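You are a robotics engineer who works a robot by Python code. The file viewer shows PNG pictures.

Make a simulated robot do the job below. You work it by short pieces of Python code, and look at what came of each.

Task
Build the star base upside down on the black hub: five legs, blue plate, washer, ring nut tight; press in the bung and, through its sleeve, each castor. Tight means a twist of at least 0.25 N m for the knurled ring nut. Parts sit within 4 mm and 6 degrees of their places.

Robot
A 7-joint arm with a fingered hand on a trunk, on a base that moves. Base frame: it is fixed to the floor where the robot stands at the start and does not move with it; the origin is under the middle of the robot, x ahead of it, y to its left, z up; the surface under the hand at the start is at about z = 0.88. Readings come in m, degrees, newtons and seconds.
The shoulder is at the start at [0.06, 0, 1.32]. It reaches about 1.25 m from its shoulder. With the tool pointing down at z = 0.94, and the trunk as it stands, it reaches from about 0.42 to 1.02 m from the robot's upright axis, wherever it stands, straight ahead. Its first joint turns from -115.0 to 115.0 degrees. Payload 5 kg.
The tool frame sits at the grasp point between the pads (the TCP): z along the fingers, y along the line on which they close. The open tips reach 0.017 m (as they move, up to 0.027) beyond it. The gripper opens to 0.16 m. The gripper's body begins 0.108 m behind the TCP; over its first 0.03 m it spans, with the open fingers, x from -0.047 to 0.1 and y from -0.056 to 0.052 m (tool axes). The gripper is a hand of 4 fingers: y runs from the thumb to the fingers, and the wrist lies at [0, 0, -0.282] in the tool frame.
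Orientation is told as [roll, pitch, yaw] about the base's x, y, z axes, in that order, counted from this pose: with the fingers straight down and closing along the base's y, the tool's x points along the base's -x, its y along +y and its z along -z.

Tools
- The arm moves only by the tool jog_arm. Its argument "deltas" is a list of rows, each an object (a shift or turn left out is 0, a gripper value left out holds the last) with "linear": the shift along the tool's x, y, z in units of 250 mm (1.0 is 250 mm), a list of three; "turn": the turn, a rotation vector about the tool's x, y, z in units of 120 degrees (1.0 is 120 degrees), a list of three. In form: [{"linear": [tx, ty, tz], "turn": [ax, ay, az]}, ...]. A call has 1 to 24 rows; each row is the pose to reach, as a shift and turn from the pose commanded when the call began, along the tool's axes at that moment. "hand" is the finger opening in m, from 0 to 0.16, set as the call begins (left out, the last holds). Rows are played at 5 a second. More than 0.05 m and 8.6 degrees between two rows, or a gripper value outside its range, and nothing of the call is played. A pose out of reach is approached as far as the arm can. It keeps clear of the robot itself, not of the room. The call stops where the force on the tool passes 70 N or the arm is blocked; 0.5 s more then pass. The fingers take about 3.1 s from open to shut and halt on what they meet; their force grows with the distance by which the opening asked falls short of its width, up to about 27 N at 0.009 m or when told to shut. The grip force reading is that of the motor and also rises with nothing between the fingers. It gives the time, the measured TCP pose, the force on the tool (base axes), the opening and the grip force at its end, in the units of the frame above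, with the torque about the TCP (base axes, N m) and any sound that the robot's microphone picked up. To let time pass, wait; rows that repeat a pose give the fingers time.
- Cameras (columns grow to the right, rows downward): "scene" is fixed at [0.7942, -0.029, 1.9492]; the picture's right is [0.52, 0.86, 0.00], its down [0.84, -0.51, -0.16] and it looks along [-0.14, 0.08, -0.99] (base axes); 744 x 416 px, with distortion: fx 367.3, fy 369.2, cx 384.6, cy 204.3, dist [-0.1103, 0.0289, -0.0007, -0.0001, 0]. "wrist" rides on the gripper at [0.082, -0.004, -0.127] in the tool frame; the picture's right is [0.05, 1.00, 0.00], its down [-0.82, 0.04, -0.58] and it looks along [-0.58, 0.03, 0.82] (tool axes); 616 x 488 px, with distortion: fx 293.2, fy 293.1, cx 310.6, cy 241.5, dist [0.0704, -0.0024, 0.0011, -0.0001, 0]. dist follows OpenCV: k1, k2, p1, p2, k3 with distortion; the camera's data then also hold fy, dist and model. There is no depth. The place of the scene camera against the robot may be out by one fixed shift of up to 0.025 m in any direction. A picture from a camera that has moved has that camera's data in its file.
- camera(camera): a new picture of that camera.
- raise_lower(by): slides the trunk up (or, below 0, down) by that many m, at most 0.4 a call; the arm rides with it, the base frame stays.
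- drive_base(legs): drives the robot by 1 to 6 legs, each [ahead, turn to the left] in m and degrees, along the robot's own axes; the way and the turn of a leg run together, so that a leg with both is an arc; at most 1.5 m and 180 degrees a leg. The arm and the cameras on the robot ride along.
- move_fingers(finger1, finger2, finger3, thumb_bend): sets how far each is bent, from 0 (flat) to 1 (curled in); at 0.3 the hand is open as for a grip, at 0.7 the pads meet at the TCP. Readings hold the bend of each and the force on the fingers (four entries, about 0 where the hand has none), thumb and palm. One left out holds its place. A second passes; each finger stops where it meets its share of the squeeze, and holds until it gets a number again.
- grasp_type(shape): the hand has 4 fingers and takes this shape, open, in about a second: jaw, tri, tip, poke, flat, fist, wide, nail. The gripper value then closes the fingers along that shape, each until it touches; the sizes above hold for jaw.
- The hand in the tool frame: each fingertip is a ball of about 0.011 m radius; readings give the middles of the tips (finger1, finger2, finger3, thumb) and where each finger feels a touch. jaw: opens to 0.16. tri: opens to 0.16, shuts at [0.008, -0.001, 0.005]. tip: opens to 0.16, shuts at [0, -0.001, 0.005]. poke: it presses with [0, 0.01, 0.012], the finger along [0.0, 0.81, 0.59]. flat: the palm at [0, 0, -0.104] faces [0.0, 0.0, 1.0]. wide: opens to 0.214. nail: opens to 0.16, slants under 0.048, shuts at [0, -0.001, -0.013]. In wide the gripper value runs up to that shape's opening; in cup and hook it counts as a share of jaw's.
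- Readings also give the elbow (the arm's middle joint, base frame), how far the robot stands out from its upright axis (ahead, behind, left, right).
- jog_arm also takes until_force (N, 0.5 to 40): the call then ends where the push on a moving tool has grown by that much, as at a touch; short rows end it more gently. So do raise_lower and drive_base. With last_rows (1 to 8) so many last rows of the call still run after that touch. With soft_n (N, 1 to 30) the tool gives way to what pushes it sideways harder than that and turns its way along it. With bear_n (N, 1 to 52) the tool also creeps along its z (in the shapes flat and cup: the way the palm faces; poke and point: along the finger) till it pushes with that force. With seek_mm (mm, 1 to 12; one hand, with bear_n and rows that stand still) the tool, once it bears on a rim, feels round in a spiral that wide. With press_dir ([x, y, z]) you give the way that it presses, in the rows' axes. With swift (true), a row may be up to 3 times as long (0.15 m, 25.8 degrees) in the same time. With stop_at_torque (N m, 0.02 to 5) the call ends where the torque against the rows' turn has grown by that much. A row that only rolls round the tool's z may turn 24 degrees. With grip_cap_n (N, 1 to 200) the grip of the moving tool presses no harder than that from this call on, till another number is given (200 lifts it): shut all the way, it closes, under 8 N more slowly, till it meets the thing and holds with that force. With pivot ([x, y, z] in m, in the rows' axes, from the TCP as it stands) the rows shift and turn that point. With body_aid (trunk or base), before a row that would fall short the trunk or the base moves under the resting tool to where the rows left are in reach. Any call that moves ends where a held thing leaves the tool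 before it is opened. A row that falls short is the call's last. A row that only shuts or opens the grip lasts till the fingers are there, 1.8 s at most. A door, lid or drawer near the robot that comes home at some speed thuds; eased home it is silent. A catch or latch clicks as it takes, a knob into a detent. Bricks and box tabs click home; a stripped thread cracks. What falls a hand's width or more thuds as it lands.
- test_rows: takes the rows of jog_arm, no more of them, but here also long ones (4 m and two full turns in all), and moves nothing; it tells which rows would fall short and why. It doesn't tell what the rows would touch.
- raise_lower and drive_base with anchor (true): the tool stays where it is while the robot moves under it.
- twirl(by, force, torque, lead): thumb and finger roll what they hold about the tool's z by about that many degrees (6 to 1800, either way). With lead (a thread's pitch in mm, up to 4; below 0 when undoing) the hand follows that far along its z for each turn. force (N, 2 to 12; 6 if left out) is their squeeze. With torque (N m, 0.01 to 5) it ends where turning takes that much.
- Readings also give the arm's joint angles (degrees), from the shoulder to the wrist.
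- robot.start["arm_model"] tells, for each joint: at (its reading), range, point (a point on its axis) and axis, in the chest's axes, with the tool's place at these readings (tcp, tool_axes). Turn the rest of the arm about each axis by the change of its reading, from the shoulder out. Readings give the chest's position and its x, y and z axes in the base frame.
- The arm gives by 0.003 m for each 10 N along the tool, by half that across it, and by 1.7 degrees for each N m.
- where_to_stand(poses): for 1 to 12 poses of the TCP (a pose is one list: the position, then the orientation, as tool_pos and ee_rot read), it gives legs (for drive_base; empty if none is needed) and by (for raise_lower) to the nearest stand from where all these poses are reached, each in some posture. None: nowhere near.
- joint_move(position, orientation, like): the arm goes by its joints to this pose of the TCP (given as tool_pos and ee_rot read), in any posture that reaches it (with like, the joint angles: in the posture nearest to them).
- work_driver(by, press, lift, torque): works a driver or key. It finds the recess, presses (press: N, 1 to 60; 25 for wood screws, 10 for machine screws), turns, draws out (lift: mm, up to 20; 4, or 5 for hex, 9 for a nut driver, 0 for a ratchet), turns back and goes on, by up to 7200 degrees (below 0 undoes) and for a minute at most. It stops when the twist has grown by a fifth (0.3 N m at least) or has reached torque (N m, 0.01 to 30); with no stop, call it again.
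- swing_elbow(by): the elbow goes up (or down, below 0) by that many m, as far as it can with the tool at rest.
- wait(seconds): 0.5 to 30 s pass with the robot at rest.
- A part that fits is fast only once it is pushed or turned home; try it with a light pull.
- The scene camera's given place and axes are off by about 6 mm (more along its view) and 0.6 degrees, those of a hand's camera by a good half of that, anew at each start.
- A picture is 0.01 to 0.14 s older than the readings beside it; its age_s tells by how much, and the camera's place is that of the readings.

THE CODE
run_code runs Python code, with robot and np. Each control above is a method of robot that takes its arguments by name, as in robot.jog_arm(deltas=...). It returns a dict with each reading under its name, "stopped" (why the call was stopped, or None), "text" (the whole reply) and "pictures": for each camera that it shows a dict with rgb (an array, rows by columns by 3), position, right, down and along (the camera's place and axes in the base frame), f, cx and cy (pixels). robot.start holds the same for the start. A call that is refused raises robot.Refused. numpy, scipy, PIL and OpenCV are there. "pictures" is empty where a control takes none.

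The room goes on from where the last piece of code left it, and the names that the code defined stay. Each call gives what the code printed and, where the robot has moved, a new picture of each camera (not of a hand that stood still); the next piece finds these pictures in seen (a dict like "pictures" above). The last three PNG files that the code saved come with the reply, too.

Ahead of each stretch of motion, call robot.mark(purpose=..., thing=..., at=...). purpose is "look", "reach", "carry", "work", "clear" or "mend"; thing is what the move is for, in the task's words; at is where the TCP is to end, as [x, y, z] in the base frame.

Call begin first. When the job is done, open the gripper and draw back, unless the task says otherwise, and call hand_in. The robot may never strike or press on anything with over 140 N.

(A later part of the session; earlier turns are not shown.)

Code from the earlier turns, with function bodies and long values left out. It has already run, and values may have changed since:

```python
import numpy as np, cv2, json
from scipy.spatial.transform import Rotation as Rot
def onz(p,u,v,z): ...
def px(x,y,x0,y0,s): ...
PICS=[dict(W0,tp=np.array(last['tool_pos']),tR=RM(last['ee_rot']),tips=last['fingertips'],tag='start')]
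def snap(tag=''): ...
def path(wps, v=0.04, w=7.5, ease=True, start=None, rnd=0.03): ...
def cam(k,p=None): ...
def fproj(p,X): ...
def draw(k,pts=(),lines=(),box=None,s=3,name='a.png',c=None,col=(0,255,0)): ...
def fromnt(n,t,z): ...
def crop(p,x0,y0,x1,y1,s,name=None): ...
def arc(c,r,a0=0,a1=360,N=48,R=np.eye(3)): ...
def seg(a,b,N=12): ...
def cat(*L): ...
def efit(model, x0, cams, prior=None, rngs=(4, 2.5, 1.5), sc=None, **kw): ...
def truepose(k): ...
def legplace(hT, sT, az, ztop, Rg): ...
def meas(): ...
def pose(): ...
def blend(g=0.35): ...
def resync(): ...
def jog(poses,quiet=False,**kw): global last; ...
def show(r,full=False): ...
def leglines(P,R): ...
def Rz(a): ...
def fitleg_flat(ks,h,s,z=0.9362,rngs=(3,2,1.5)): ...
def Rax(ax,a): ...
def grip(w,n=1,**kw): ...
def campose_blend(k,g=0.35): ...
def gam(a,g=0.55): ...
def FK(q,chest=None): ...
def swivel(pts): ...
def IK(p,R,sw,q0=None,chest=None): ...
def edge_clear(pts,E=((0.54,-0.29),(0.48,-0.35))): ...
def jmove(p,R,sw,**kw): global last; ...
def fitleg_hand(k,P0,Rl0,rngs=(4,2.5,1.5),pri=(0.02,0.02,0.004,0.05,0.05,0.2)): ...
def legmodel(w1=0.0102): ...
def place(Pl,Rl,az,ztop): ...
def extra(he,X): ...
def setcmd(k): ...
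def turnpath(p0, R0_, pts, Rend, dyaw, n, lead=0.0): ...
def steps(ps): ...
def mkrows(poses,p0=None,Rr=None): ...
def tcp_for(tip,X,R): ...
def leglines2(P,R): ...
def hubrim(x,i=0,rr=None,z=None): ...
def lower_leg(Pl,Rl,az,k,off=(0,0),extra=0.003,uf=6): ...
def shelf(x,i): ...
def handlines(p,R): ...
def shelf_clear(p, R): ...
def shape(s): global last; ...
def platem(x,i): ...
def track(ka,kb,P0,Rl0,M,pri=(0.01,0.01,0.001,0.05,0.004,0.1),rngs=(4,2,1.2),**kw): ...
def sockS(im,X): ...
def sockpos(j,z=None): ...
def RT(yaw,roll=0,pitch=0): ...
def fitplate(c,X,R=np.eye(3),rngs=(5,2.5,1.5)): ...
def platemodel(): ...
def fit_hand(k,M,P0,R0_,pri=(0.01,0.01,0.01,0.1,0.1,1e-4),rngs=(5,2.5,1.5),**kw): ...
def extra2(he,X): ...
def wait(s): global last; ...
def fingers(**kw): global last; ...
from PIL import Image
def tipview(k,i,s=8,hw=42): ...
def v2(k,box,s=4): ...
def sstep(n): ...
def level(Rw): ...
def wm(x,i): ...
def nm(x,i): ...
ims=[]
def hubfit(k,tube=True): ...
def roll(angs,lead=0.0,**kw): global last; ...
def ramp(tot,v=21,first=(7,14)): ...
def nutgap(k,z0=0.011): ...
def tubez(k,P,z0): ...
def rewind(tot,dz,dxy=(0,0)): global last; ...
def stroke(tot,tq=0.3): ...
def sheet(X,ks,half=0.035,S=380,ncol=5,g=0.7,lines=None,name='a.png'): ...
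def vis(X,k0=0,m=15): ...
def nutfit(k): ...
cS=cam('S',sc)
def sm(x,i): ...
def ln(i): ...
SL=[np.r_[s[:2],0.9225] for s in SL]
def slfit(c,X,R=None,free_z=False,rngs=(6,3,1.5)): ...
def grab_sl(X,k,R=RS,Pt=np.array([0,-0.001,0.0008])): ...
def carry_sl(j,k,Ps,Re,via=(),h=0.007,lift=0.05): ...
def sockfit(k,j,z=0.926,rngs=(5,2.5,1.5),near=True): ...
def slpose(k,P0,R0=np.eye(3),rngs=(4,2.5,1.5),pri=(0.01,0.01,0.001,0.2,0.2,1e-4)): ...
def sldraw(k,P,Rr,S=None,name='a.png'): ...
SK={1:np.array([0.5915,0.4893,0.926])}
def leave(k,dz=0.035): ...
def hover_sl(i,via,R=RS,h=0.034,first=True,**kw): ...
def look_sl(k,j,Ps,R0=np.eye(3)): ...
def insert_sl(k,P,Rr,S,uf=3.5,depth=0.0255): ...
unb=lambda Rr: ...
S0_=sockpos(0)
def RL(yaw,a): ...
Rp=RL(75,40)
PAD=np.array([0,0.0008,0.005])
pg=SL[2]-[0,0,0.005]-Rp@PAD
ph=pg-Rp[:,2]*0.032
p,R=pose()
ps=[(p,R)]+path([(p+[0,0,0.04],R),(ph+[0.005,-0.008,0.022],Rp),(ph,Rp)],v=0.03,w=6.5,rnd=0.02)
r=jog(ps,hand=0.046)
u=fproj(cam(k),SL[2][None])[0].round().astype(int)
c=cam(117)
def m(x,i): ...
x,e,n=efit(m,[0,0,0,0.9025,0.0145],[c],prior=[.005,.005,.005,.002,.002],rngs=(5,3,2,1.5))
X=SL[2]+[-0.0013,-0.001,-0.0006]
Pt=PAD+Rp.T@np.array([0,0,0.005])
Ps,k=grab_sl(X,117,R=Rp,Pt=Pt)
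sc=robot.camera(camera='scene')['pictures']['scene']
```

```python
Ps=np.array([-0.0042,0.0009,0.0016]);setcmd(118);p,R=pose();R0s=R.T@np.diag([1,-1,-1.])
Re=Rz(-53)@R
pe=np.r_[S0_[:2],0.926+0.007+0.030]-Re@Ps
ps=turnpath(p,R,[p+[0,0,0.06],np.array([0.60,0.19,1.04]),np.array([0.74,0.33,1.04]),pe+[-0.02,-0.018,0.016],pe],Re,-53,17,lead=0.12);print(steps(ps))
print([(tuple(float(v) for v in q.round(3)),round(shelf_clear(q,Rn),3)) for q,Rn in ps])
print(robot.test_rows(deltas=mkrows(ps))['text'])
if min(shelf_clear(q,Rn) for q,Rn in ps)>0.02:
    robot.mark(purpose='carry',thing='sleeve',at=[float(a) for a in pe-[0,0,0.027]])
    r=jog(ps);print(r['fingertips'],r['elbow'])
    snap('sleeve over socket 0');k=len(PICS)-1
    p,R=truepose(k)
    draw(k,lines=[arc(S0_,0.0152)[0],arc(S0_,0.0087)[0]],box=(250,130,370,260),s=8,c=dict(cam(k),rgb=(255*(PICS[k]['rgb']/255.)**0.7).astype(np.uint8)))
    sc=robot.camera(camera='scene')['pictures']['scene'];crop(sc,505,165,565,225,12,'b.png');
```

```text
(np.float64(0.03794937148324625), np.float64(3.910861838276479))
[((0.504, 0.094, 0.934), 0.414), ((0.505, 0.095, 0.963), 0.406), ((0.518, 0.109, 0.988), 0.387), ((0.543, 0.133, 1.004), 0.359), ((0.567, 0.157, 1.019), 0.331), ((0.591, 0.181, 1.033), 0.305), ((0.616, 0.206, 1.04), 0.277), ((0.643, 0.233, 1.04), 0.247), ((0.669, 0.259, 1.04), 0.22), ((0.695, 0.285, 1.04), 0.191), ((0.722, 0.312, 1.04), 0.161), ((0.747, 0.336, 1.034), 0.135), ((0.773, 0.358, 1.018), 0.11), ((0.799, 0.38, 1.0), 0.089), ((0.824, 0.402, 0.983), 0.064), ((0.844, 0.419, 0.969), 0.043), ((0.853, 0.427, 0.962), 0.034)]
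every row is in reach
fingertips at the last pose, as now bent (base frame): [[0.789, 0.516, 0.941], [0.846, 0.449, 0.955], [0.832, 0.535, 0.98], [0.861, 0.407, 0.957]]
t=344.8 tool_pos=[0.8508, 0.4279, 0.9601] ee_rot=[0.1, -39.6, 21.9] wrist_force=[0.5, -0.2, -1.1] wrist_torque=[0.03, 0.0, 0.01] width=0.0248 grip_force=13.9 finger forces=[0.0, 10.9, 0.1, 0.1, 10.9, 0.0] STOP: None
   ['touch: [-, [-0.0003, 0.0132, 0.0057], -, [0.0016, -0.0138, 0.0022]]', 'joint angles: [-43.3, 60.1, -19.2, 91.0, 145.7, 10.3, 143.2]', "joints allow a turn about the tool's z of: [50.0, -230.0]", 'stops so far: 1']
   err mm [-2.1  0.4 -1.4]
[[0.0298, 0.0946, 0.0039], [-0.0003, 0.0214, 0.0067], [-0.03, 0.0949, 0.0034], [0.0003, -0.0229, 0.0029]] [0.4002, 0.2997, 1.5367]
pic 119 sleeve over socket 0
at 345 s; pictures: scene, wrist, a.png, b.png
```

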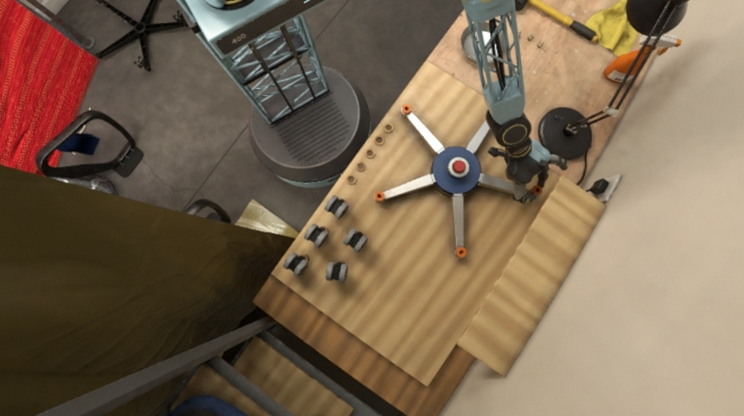

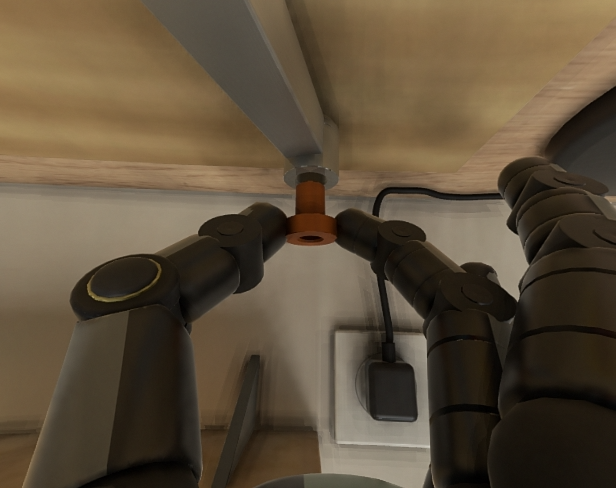

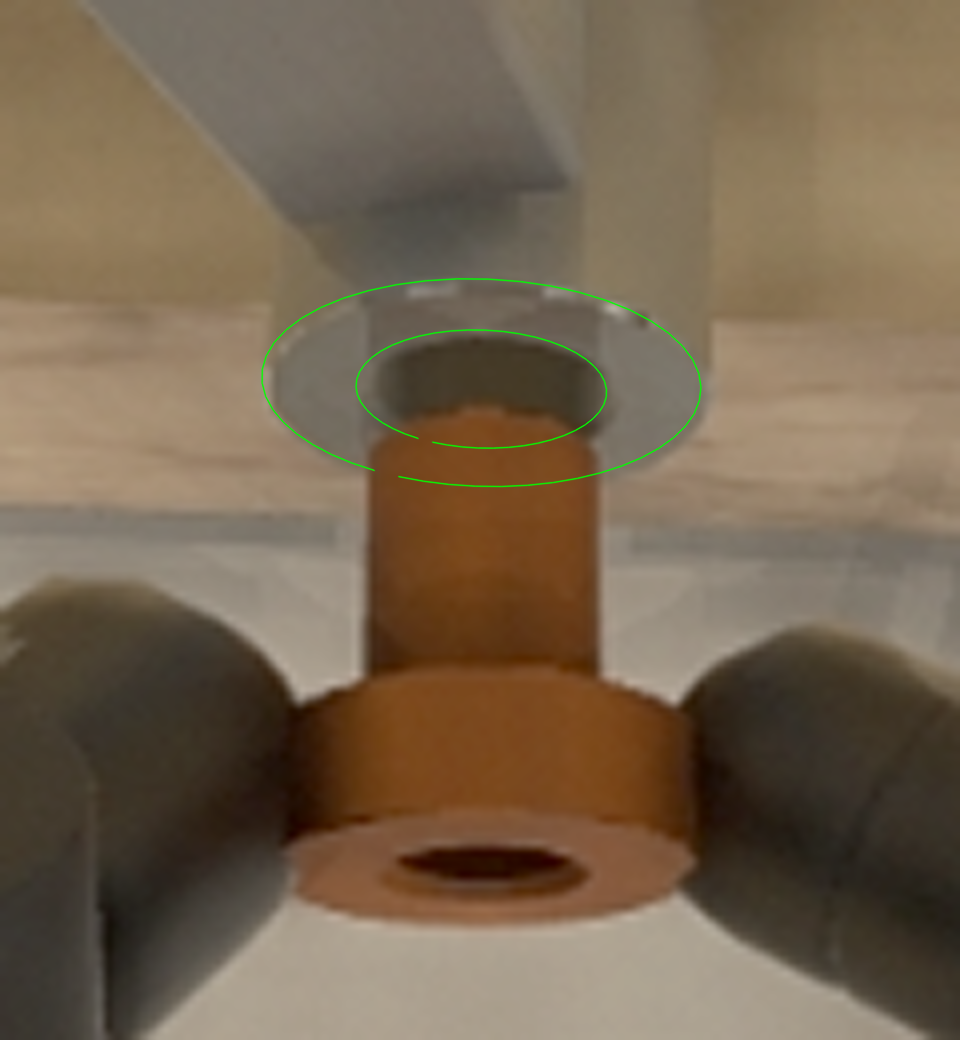

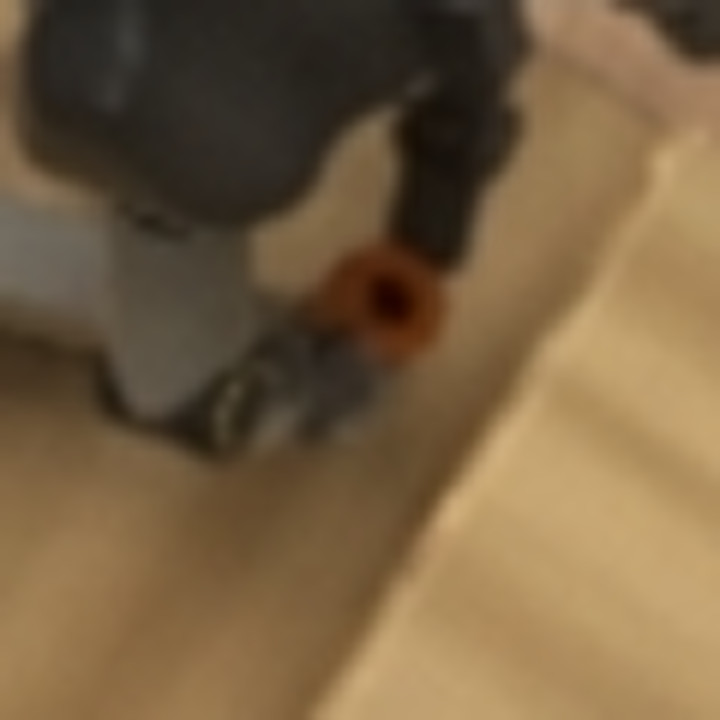

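```python
cS2=cam('S',sc)
So,e=sockS(cS['_raw'] if '_raw' in cS else dict(sc,rgb=cS['rgb']),np.r_[S0_[:2],0.926]);print('socket scene',So,e)
def sleeveS(c,X):
    m=lambda x,i:cat(arc([x[0],x[1],X[2]],0.0140,N=32),arc([x[0],x[1],X[2]],0.0055,N=16))
    x,e,n=efit(m,X[:2],[c],rngs=(1.5,1.2,1.0),sig=0.4,chan=[1,-0.5,-0.5]);return np.r_[x,X[2]],e,n
uvs=px(390,298,505,165,12);print(uvs)
p,R=truepose(119)
SM2=cat(arc([0,0,0],0.0139,N=40),arc([0,0,0],0.0068,N=20),arc([0,0,0.0097],0.0142,-65,65,N=20),arc([0,0,0.0295],0.0075,-70,70,N=14),seg([0,0.0078,0.014],[0,0.0078,0.027]),seg([0,-0.0078,0.014],[0,-0.0078,0.027]))
Rs0=Rax([0,1,0],40)
P,Rr=fit_hand(119,SM2,Ps,Rs0,pri=(0.003,0.003,0.003,0.2,0.2,1e-4),rngs=(4,2.5,1.5));P,Rr=fit_hand(119,SM2,P,Rr,pri=(0.003,0.003,0.003,0.2,0.2,1e-4),rngs=(2,1.5))
W=p+R@P;print('sleeve top wrist',W,'axis',R@Rr[:,2])
Xs=onz(cS2,*uvs,W[2]);print('scene pt',Xs,sleeveS(cS2,Xs))
c=cam(119);x,e,n=efit(lambda x,i:cat(arc(S0_+x,0.0152,90,314,N=40),arc(S0_+x,0.0088,130,275,N=20),seg(S0_+x+0.0152*R[:,1]-[0,0,0.003],S0_+x+0.0152*R[:,1]-[0,0,0.02])),[0,0,0],[c],prior=[.003,.003,.003],rngs=(3,2,1.5),thr=2);print('socket wrist',S0_+x,e,n)
Sw=S0_+x
draw(119,lines=[arc(Sw,0.0152)[0],arc(Sw,0.0088)[0]]+[p+(P+arc([0,0,z],r_)[0]@Rr.T)@R.T for z,r_ in((0,0.0139),(0.0097,0.0142),(0.0295,0.0075))],box=(250,130,370,260),s=8,c=dict(cam(119),rgb=(255*(PICS[119]['rgb']/255.)**0.7).astype(np.uint8)));
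```

```text
socket scene [0.8567 0.4299 0.926 ] 0.11082436375630147
(537.0416666666666, 189.375)
inhand [-5.5  0.7  3. ] d [-1.3 -0.2  1.4] [ 1.89  0.12 -0.  ] 0.23 [113]
inhand [-5.6  0.7  3.1] d [-0.1  0.   0.1] [ 0.02  0.   -0.  ] 0.24 [113]
sleeve top wrist [0.8554 0.4306 0.961 ] axis [ 0.0045 -0.0318 -0.9995]
scene pt [0.8512 0.4297 0.961 ] (array([0.8515, 0.4289, 0.961 ]), 0.22833715065316287, [46])
socket wrist [0.8558 0.4304 0.9266] 0.24701701289057235 [68]
at 345 s; pictures: a.png
```

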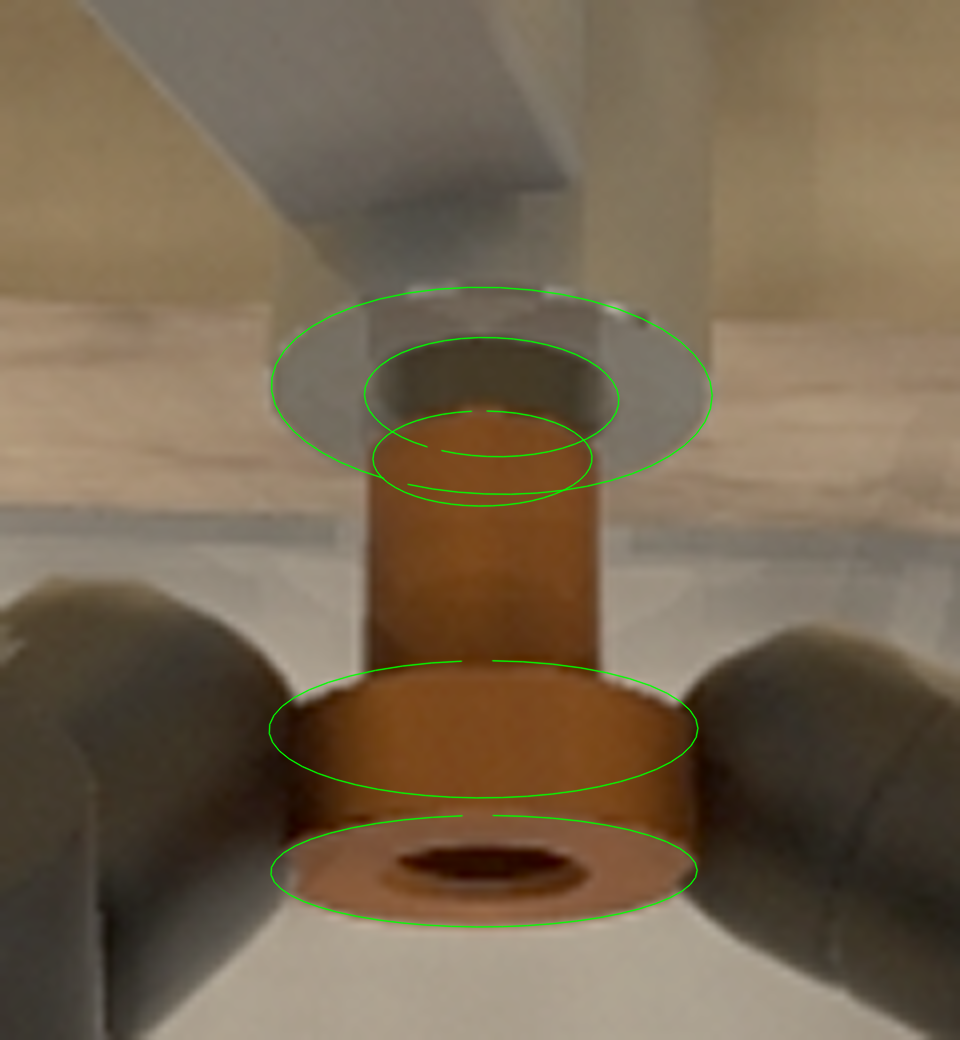

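```python
setcmd(119);p,R=pose();fw=np.array([np.cos(np.radians(22)),np.sin(np.radians(22)),0]);lt=np.cross([0,0,1],fw)
P=P+R.T@(-0.0042*fw+[0,0,0.0015]);tip=P+0.03*Rr[:,2];print(P,p+R@tip)
ax=R@Rr[:,2];a=np.cross(ax,[0,0,-1.]);Rn=Rot.from_rotvec(0.8*a).as_matrix()@R
Wt=p+R@tip+0.0047*fw+0.0006*lt+[0,0,-0.005]
r=jog([(p+(Wt-Rn@tip-p)*a_,Rn) for a_ in (0.4,0.85,1)]);
snap('sleeve at mouth 0');k=len(PICS)-1
sc=robot.camera(camera='scene')['pictures']['scene'];crop(sc,505,165,565,225,12,'b.png');cS2=cam('S',sc)
print(sleeveS(cS2,np.r_[0.856,0.430,0.958]))
crop((255*(PICS[k]['rgb']/255.)**0.7).astype(np.uint8),250,130,370,260,8,'a.png');
```

```text
[-0.0033  0.0007 -0.0007] [0.8516 0.4281 0.9325]
t=345.8 tool_pos=[0.8547, 0.4295, 0.9552] ee_rot=[1.7, -40.4, 21.1] wrist_force=[0.6, 0.1, -0.4] wrist_torque=[0.01, 0.02, 0.01] width=0.0248 grip_force=14.1 finger forces=[0.1, 10.9, 0.1, 0.0, 10.8, 0.0] STOP: None
   ['touch: [-, [-0.0011, 0.0129, 0.0058], -, [0.0014, -0.0135, 0.0023]]', 'joint angles: [-42.9, 60.9, -19.2, 90.5, 146.2, 11.8, 143.4]', "joints allow a turn about the tool's z of: [50.0, -220.0]", 'stops so far: 1']
   err mm [0.7 0.3 0.4]
pic 120 sleeve at mouth 0
(array([0.8566, 0.4295, 0.958 ]), 0.319488015637959, [48])
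at 346 s; pictures: scene, wrist, b.png, a.png
```

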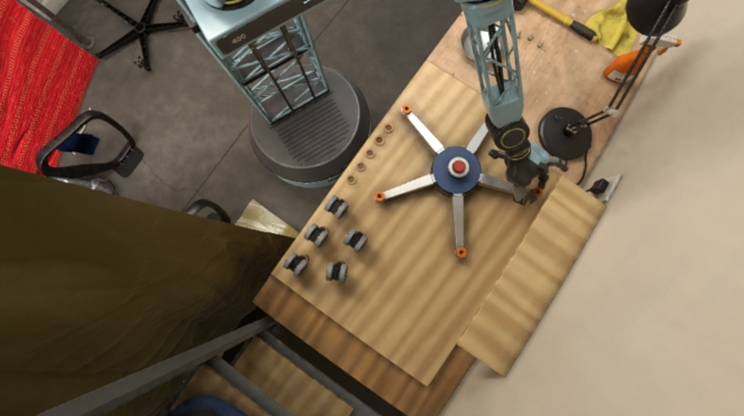

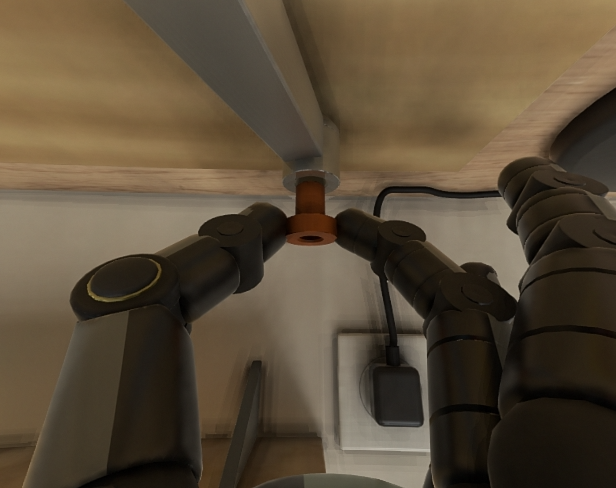

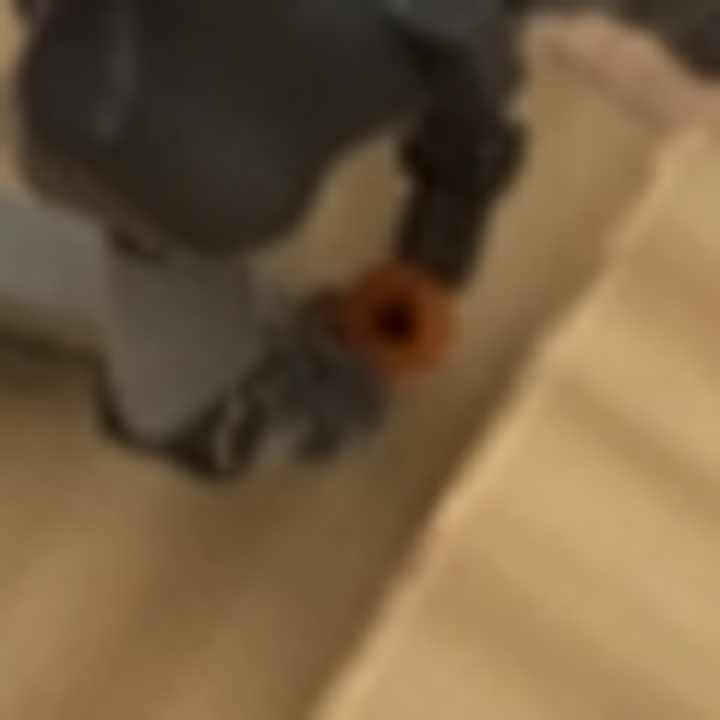

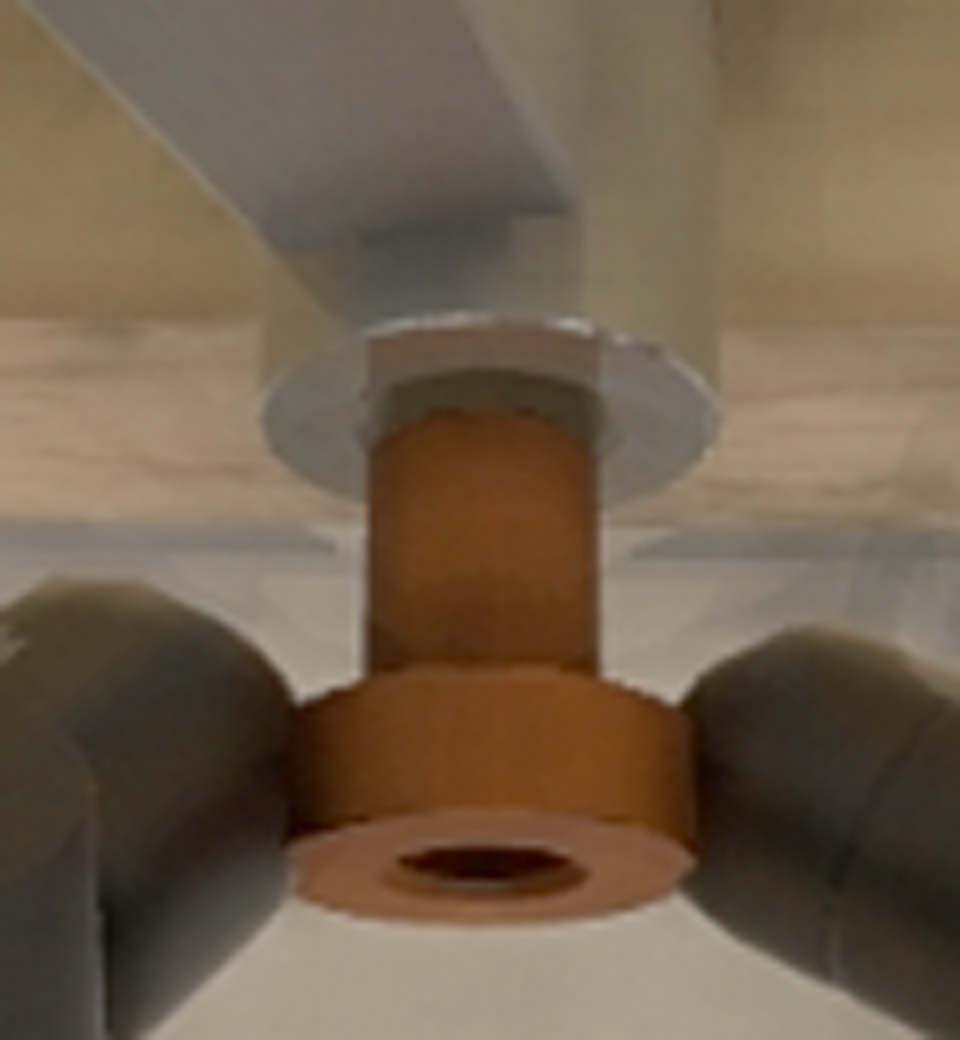

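```python
p,R=pose();d=0.0004*lt
r=jog([(p+d-[0,0,z],R) for z in np.linspace(0.002,0.0275,7)],until_force=3.5);print(r['fingertips'])
snap('sleeve 0 in');k=len(PICS)-1
crop((255*(PICS[k]['rgb']/255.)**0.7).astype(np.uint8),250,130,370,260,8,'a.png');
```

```text
t=347.9 tool_pos=[0.8557, 0.4299, 0.9328] ee_rot=[1.6, -40.4, 21.1] wrist_force=[0.9, 0.3, 3.5] wrist_torque=[-0.04, -0.03, 0.01] width=0.0248 grip_force=14.3 finger forces=[0.1, 10.8, 0.0, 0.1, 10.8, 0.1] STOP: stopped in row 7: the force on the tool changed by as much as was asked; the commanded pose now lies on the row's line, as far along as the tool got
   ['touch: [-, [-0.0003, 0.0117, 0.0061], -, [0.0014, -0.0148, 0.0049]]', 'joint angles: [-43.5, 63.2, -20.1, 89.4, 147.7, 13.0, 143.1]', "joints allow a turn about the tool's z of: [50.0, -200.0]", 'stops so far: 1', "stopped in row 7: the force on the tool changed by as much as was asked; the commanded pose now lies on the row's line, as far along as the tool got"]
   err mm [1.6 0.2 5.4]
[[0.0298, 0.0946, 0.0039], [-0.0006, 0.0185, 0.0054], [-0.03, 0.0949, 0.0034], [0.0003, -0.0229, 0.0029]]
pic 121 sleeve 0 in
at 348 s; pictures: scene, wrist, a.png
```

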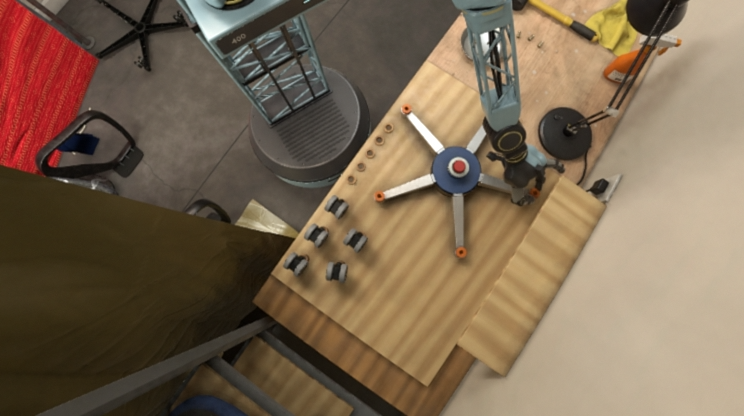

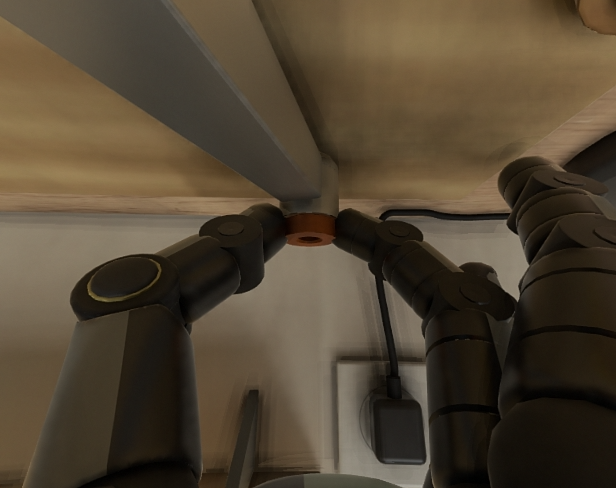

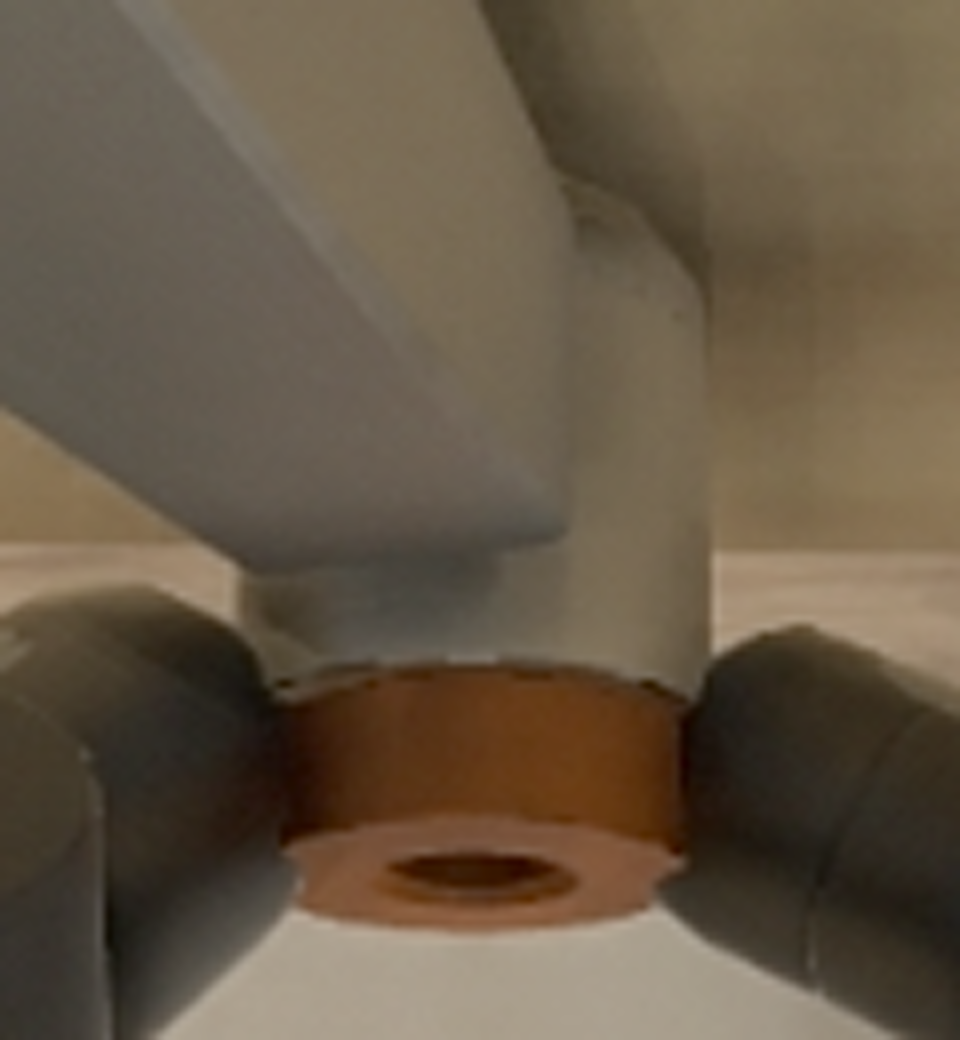

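```python
SK[0]=np.array([0.8567,0.4299,0.926])
CW=[fromnt(n_,t_,0.952) for n_,t_ in ((0.5225,-0.300),(0.617,-0.344),(0.524,-0.395),(0.617,-0.444),(0.524,-0.489))]
for j in range(5): print(j,vis(CW[j]-[0,0,0.02],30,m=25))
```

```text
0 [(36, (561, 414), 0.39, 28), (42, (335, 424), 0.37, 23), (47, (342, 446), 0.37, 21), (49, (343, 458), 0.36, 19), (50, (343, 458), 0.36, 19), (51, (310, 461), 0.36, 19), (54, (308, 462), 0.36, 19), (55, (308, 462), 0.36, 19), (56, (308, 462), 0.36, 19), (62, (407, 358), 0.34, 32), (63, (297, 419), 0.32, 24), (64, (289, 459), 0.31, 19), (65, (290, 458), 0.31, 19), (66, (287, 442), 0.31, 21), (67, (392, 399), 0.36, 26), (68, (457, 405), 0.44, 25), (69, (461, 413), 0.44, 25), (70, (481, 453), 0.43, 21), (71, (481, 454), 0.42, 21), (76, (127, 424), 0.45, 23), (77, (111, 452), 0.44, 20), (78, (112, 452), 0.44, 20), (92, (434, 442), 0.46, 20), (93, (478, 434), 0.45, 20), (94, (548, 397), 0.38, 23), (106, (143, 371), 0.35, 26)]
1 [(36, (529, 337), 0.3, 37), (42, (319, 368), 0.28, 32), (43, (325, 421), 0.27, 24), (44, (326, 418), 0.27, 24), (45, (326, 423), 0.26, 24), (46, (326, 424), 0.26, 24), (47, (324, 390), 0.27, 28), (48, (326, 423), 0.26, 24), (49, (325, 403), 0.27, 27), (50, (325, 402), 0.27, 27), (51, (284, 405), 0.27, 26), (52, (275, 427), 0.26, 23), (53, (277, 411), 0.26, 25), (54, (282, 404), 0.27, 26), (55, (282, 404), 0.27, 26), (56, (282, 404), 0.27, 26), (57, (275, 418), 0.26, 24), (58, (279, 422), 0.26, 24), (59, (276, 432), 0.26, 22), (60, (276, 418), 0.26, 24), (61, (276, 419), 0.26, 24), (62, (441, 283), 0.27, 43), (63, (351, 357), 0.24, 34), (64, (349, 396), 0.22, 27), (65, (350, 397), 0.22, 28), (66, (343, 380), 0.23, 30), (67, (474, 350), 0.31, 32), (68, (549, 370), 0.41, 27), (69, (553, 375), 0.41, 27), (70, (589, 417), 0.4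, 22), (71, (590, 417), 0.4, 22), (76, (219, 442), 0.45, 23), (79, (42, 323), 0.31, 30), (92, (528, 419), 0.44, 21), (93, (580, 403), 0.43, 21), (94, (551, 327), 0.3, 30)]
2 [(39, (310, 257), 0.3, 32), (42, (418, 394), 0.34, 26), (43, (437, 444), 0.33, 19), (44, (437, 442), 0.33, 19), (45, (441, 453), 0.32, 19), (46, (442, 453), 0.32, 19), (47, (430, 420), 0.33, 23), (48, (442, 451), 0.32, 19), (49, (434, 430), 0.33, 21), (50, (434, 429), 0.33, 22), (51, (399, 433), 0.32, 22), (53, (396, 452), 0.31, 21), (54, (398, 443), 0.31, 22), (55, (398, 443), 0.31, 22), (56, (398, 443), 0.31, 22), (57, (396, 455), 0.31, 20), (58, (398, 447), 0.31, 20), (60, (396, 453), 0.31, 20), (61, (396, 453), 0.31, 20), (62, (513, 341), 0.35, 31), (63, (402, 422), 0.33, 24), (64, (405, 458), 0.32, 19), (65, (406, 460), 0.32, 19), (66, (398, 444), 0.32, 21), (67, (484, 410), 0.4, 24), (68, (532, 421), 0.5, 22), (69, (537, 429), 0.5, 22), (92, (495, 460), 0.53, 17), (93, (551, 449), 0.52, 18)]
3 [(39, (269, 167), 0.33, 30), (42, (427, 321), 0.25, 36), (43, (451, 374), 0.23, 27), (44, (451, 371), 0.23, 27), (45, (456, 381), 0.23, 27), (46, (456, 381), 0.23, 27), (47, (441, 347), 0.24, 32), (48, (457, 377), 0.23, 28), (49, (446, 357), 0.24, 30), (50, (446, 356), 0.24, 31), (51, (401, 358), 0.22, 32), (52, (400, 389), 0.21, 29), (53, (397, 376), 0.22, 31), (54, (400, 368), 0.22, 32), (55, (400, 368), 0.22, 32), (56, (400, 368), 0.22, 32), (57, (397, 381), 0.21, 30), (58, (401, 374), 0.22, 29), (59, (403, 397), 0.21, 28), (60, (397, 379), 0.22, 30), (61, (397, 379), 0.22, 30), (63, (492, 362), 0.27, 30), (64, (506, 399), 0.25, 24), (65, (508, 402), 0.25, 24), (66, (494, 385), 0.26, 26)]
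4 [(42, (522, 359), 0.33, 27), (43, (561, 411), 0.32, 20), (44, (559, 408), 0.32, 20), (45, (572, 425), 0.31, 20), (46, (573, 426), 0.31, 20), (47, (547, 390), 0.32, 24), (48, (572, 420), 0.31, 20), (49, (554, 397), 0.32, 22), (50, (554, 397), 0.32, 22), (51, (514, 400), 0.3, 23), (52, (529, 441), 0.29, 21), (53, (524, 433), 0.29, 23), (54, (522, 421), 0.29, 23), (55, (522, 421), 0.29, 23), (56, (522, 421), 0.29, 23), (57, (523, 433), 0.29, 22), (58, (516, 414), 0.3, 21), (59, (533, 452), 0.29, 20), (60, (521, 428), 0.29, 22), (61, (521, 429), 0.29, 22), (63, (512, 428), 0.36, 22), (64, (525, 462), 0.35, 17), (66, (515, 450), 0.35, 19), (67, (577, 424), 0.46, 21)]
at 348 s; pictures: none, as the robot has not moved
```

```python
import io
def tile(X,i,half=0.052,S=470,g=0.55,lines=None):
    sheet(X,[i],half=half,S=S,ncol=1,g=g,lines=lines,name='/tmp/t.png');return np.array(Image.open('/tmp/t.png'))
T_=[(1,56),(1,64),(1,47),(3,57),(1,76),(0,76),(0,66),(0,94),(2,39),(3,39),(1,79),(1,62)]
ims=[tile(CW[j]-[0,0,0.016],i) for j,i in T_]
Image.fromarray(np.vstack([np.hstack(ims[i:i+4]) for i in range(0,12,4)])).save('a.png')
Image.fromarray(np.vstack([crop((255*(PICS[109]['rgb']/255.)**0.55).astype(np.uint8),80,0,380,110,5),crop((255*(PICS[108]['rgb']/255.)**0.55).astype(np.uint8),80,0,380,110,5)])).save('b.png')
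cS3=robot.camera(camera='scene')['pictures']['scene'];crop((255*(cS3['rgb']/255.)**0.7).astype(np.uint8),275,190,380,290,10,'c.png');
```

```text
Traceback (most recent call last):
  File "code171", line 5, in <module>
    ims=[tile(CW[j]-[0,0,0.016],i) for j,i in T_]
         ~~~~^^^^^^^^^^^^^^^^^^^^^
  File "code171", line 3, in tile
    sheet(X,[i],half=half,S=S,ncol=1,g=g,lines=lines,name='/tmp/t.png');return np.array(Image.open('/tmp/t.png'))
    ~~~~~^^^^^^^^^^^^^^^^^^^^^^^^^^^^^^^^^^^^^^^^^^^^^^^^^^^^^^^^^^^^^^
  File "code136", line 6, in sheet
    a=cc['rgb'][200+u[1]-h:200+u[1]+h,200+u[0]-h:200+u[0]+h];s=S/(2*h);a=cv2.resize(np.ascontiguousarray(a),(S,S),interpolation=cv2.INTER_CUBIC)
                                                                         ~~~~~~~~~~^^^^^^^^^^^^^^^^^^^^^^^^^^^^^^^^^^^^^^^^^^^^^^^^^^^^^^^^^^^^^
cv2.error: OpenCV(4.12.0) /io/opencv/modules/imgproc/src/resize.cpp:4208: error: (-215:Assertion failed) !ssize.empty() in function 'resize'
at 348 s; pictures: t.png
```

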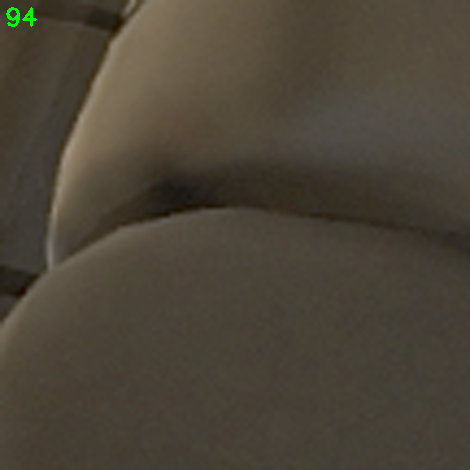

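```python
def tile(X,i,half=0.052,S=470,g=0.55,lines=None):
    c=cam(i) if isinstance(i,int) else i;v=X-c['position'];u=fproj(c,X[None])[0].round().astype(int);h=int(half*c['f']/(v@c['along']))
    im=np.pad((255*(c['rgb']/255.)**g).astype(np.uint8),((300,300),(300,300),(0,0)))
    a=im[300+u[1]-h:300+u[1]+h,300+u[0]-h:300+u[0]+h];s=S/(2*h);a=cv2.resize(np.ascontiguousarray(a),(S,S),interpolation=cv2.INTER_CUBIC)
    for L in (lines or []): cv2.polylines(a,[np.round(((fproj(c,L)-(u-h)+.5)*s-.5)*16).astype(np.int32)],False,(0,255,0),1,cv2.LINE_AA,4)
    cv2.putText(a,str(i) if isinstance(i,int) else 'S',(5,25),0,0.8,(0,255,0),2);return a
T_=[(1,56),(1,64),(1,47),(3,57),(1,76),(0,66),(1,63),(1,79)]
ims=[tile(CW[j]-[0,0,0.016],i) for j,i in T_]
Image.fromarray(np.vstack([np.hstack(ims[i:i+4]) for i in range(0,8,4)])).save('a.png')
Image.fromarray(np.vstack([crop((255*(PICS[109]['rgb']/255.)**0.55).astype(np.uint8),80,0,380,110,5),crop((255*(PICS[108]['rgb']/255.)**0.55).astype(np.uint8),80,0,380,110,5)])).save('b.png')
cS3=robot.camera(camera='scene')['pictures']['scene'];crop((255*(cS3['rgb']/255.)**0.7).astype(np.uint8),275,190,380,290,10,'c.png');
```

```text
at 348 s; pictures: a.png, b.png, c.png
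```

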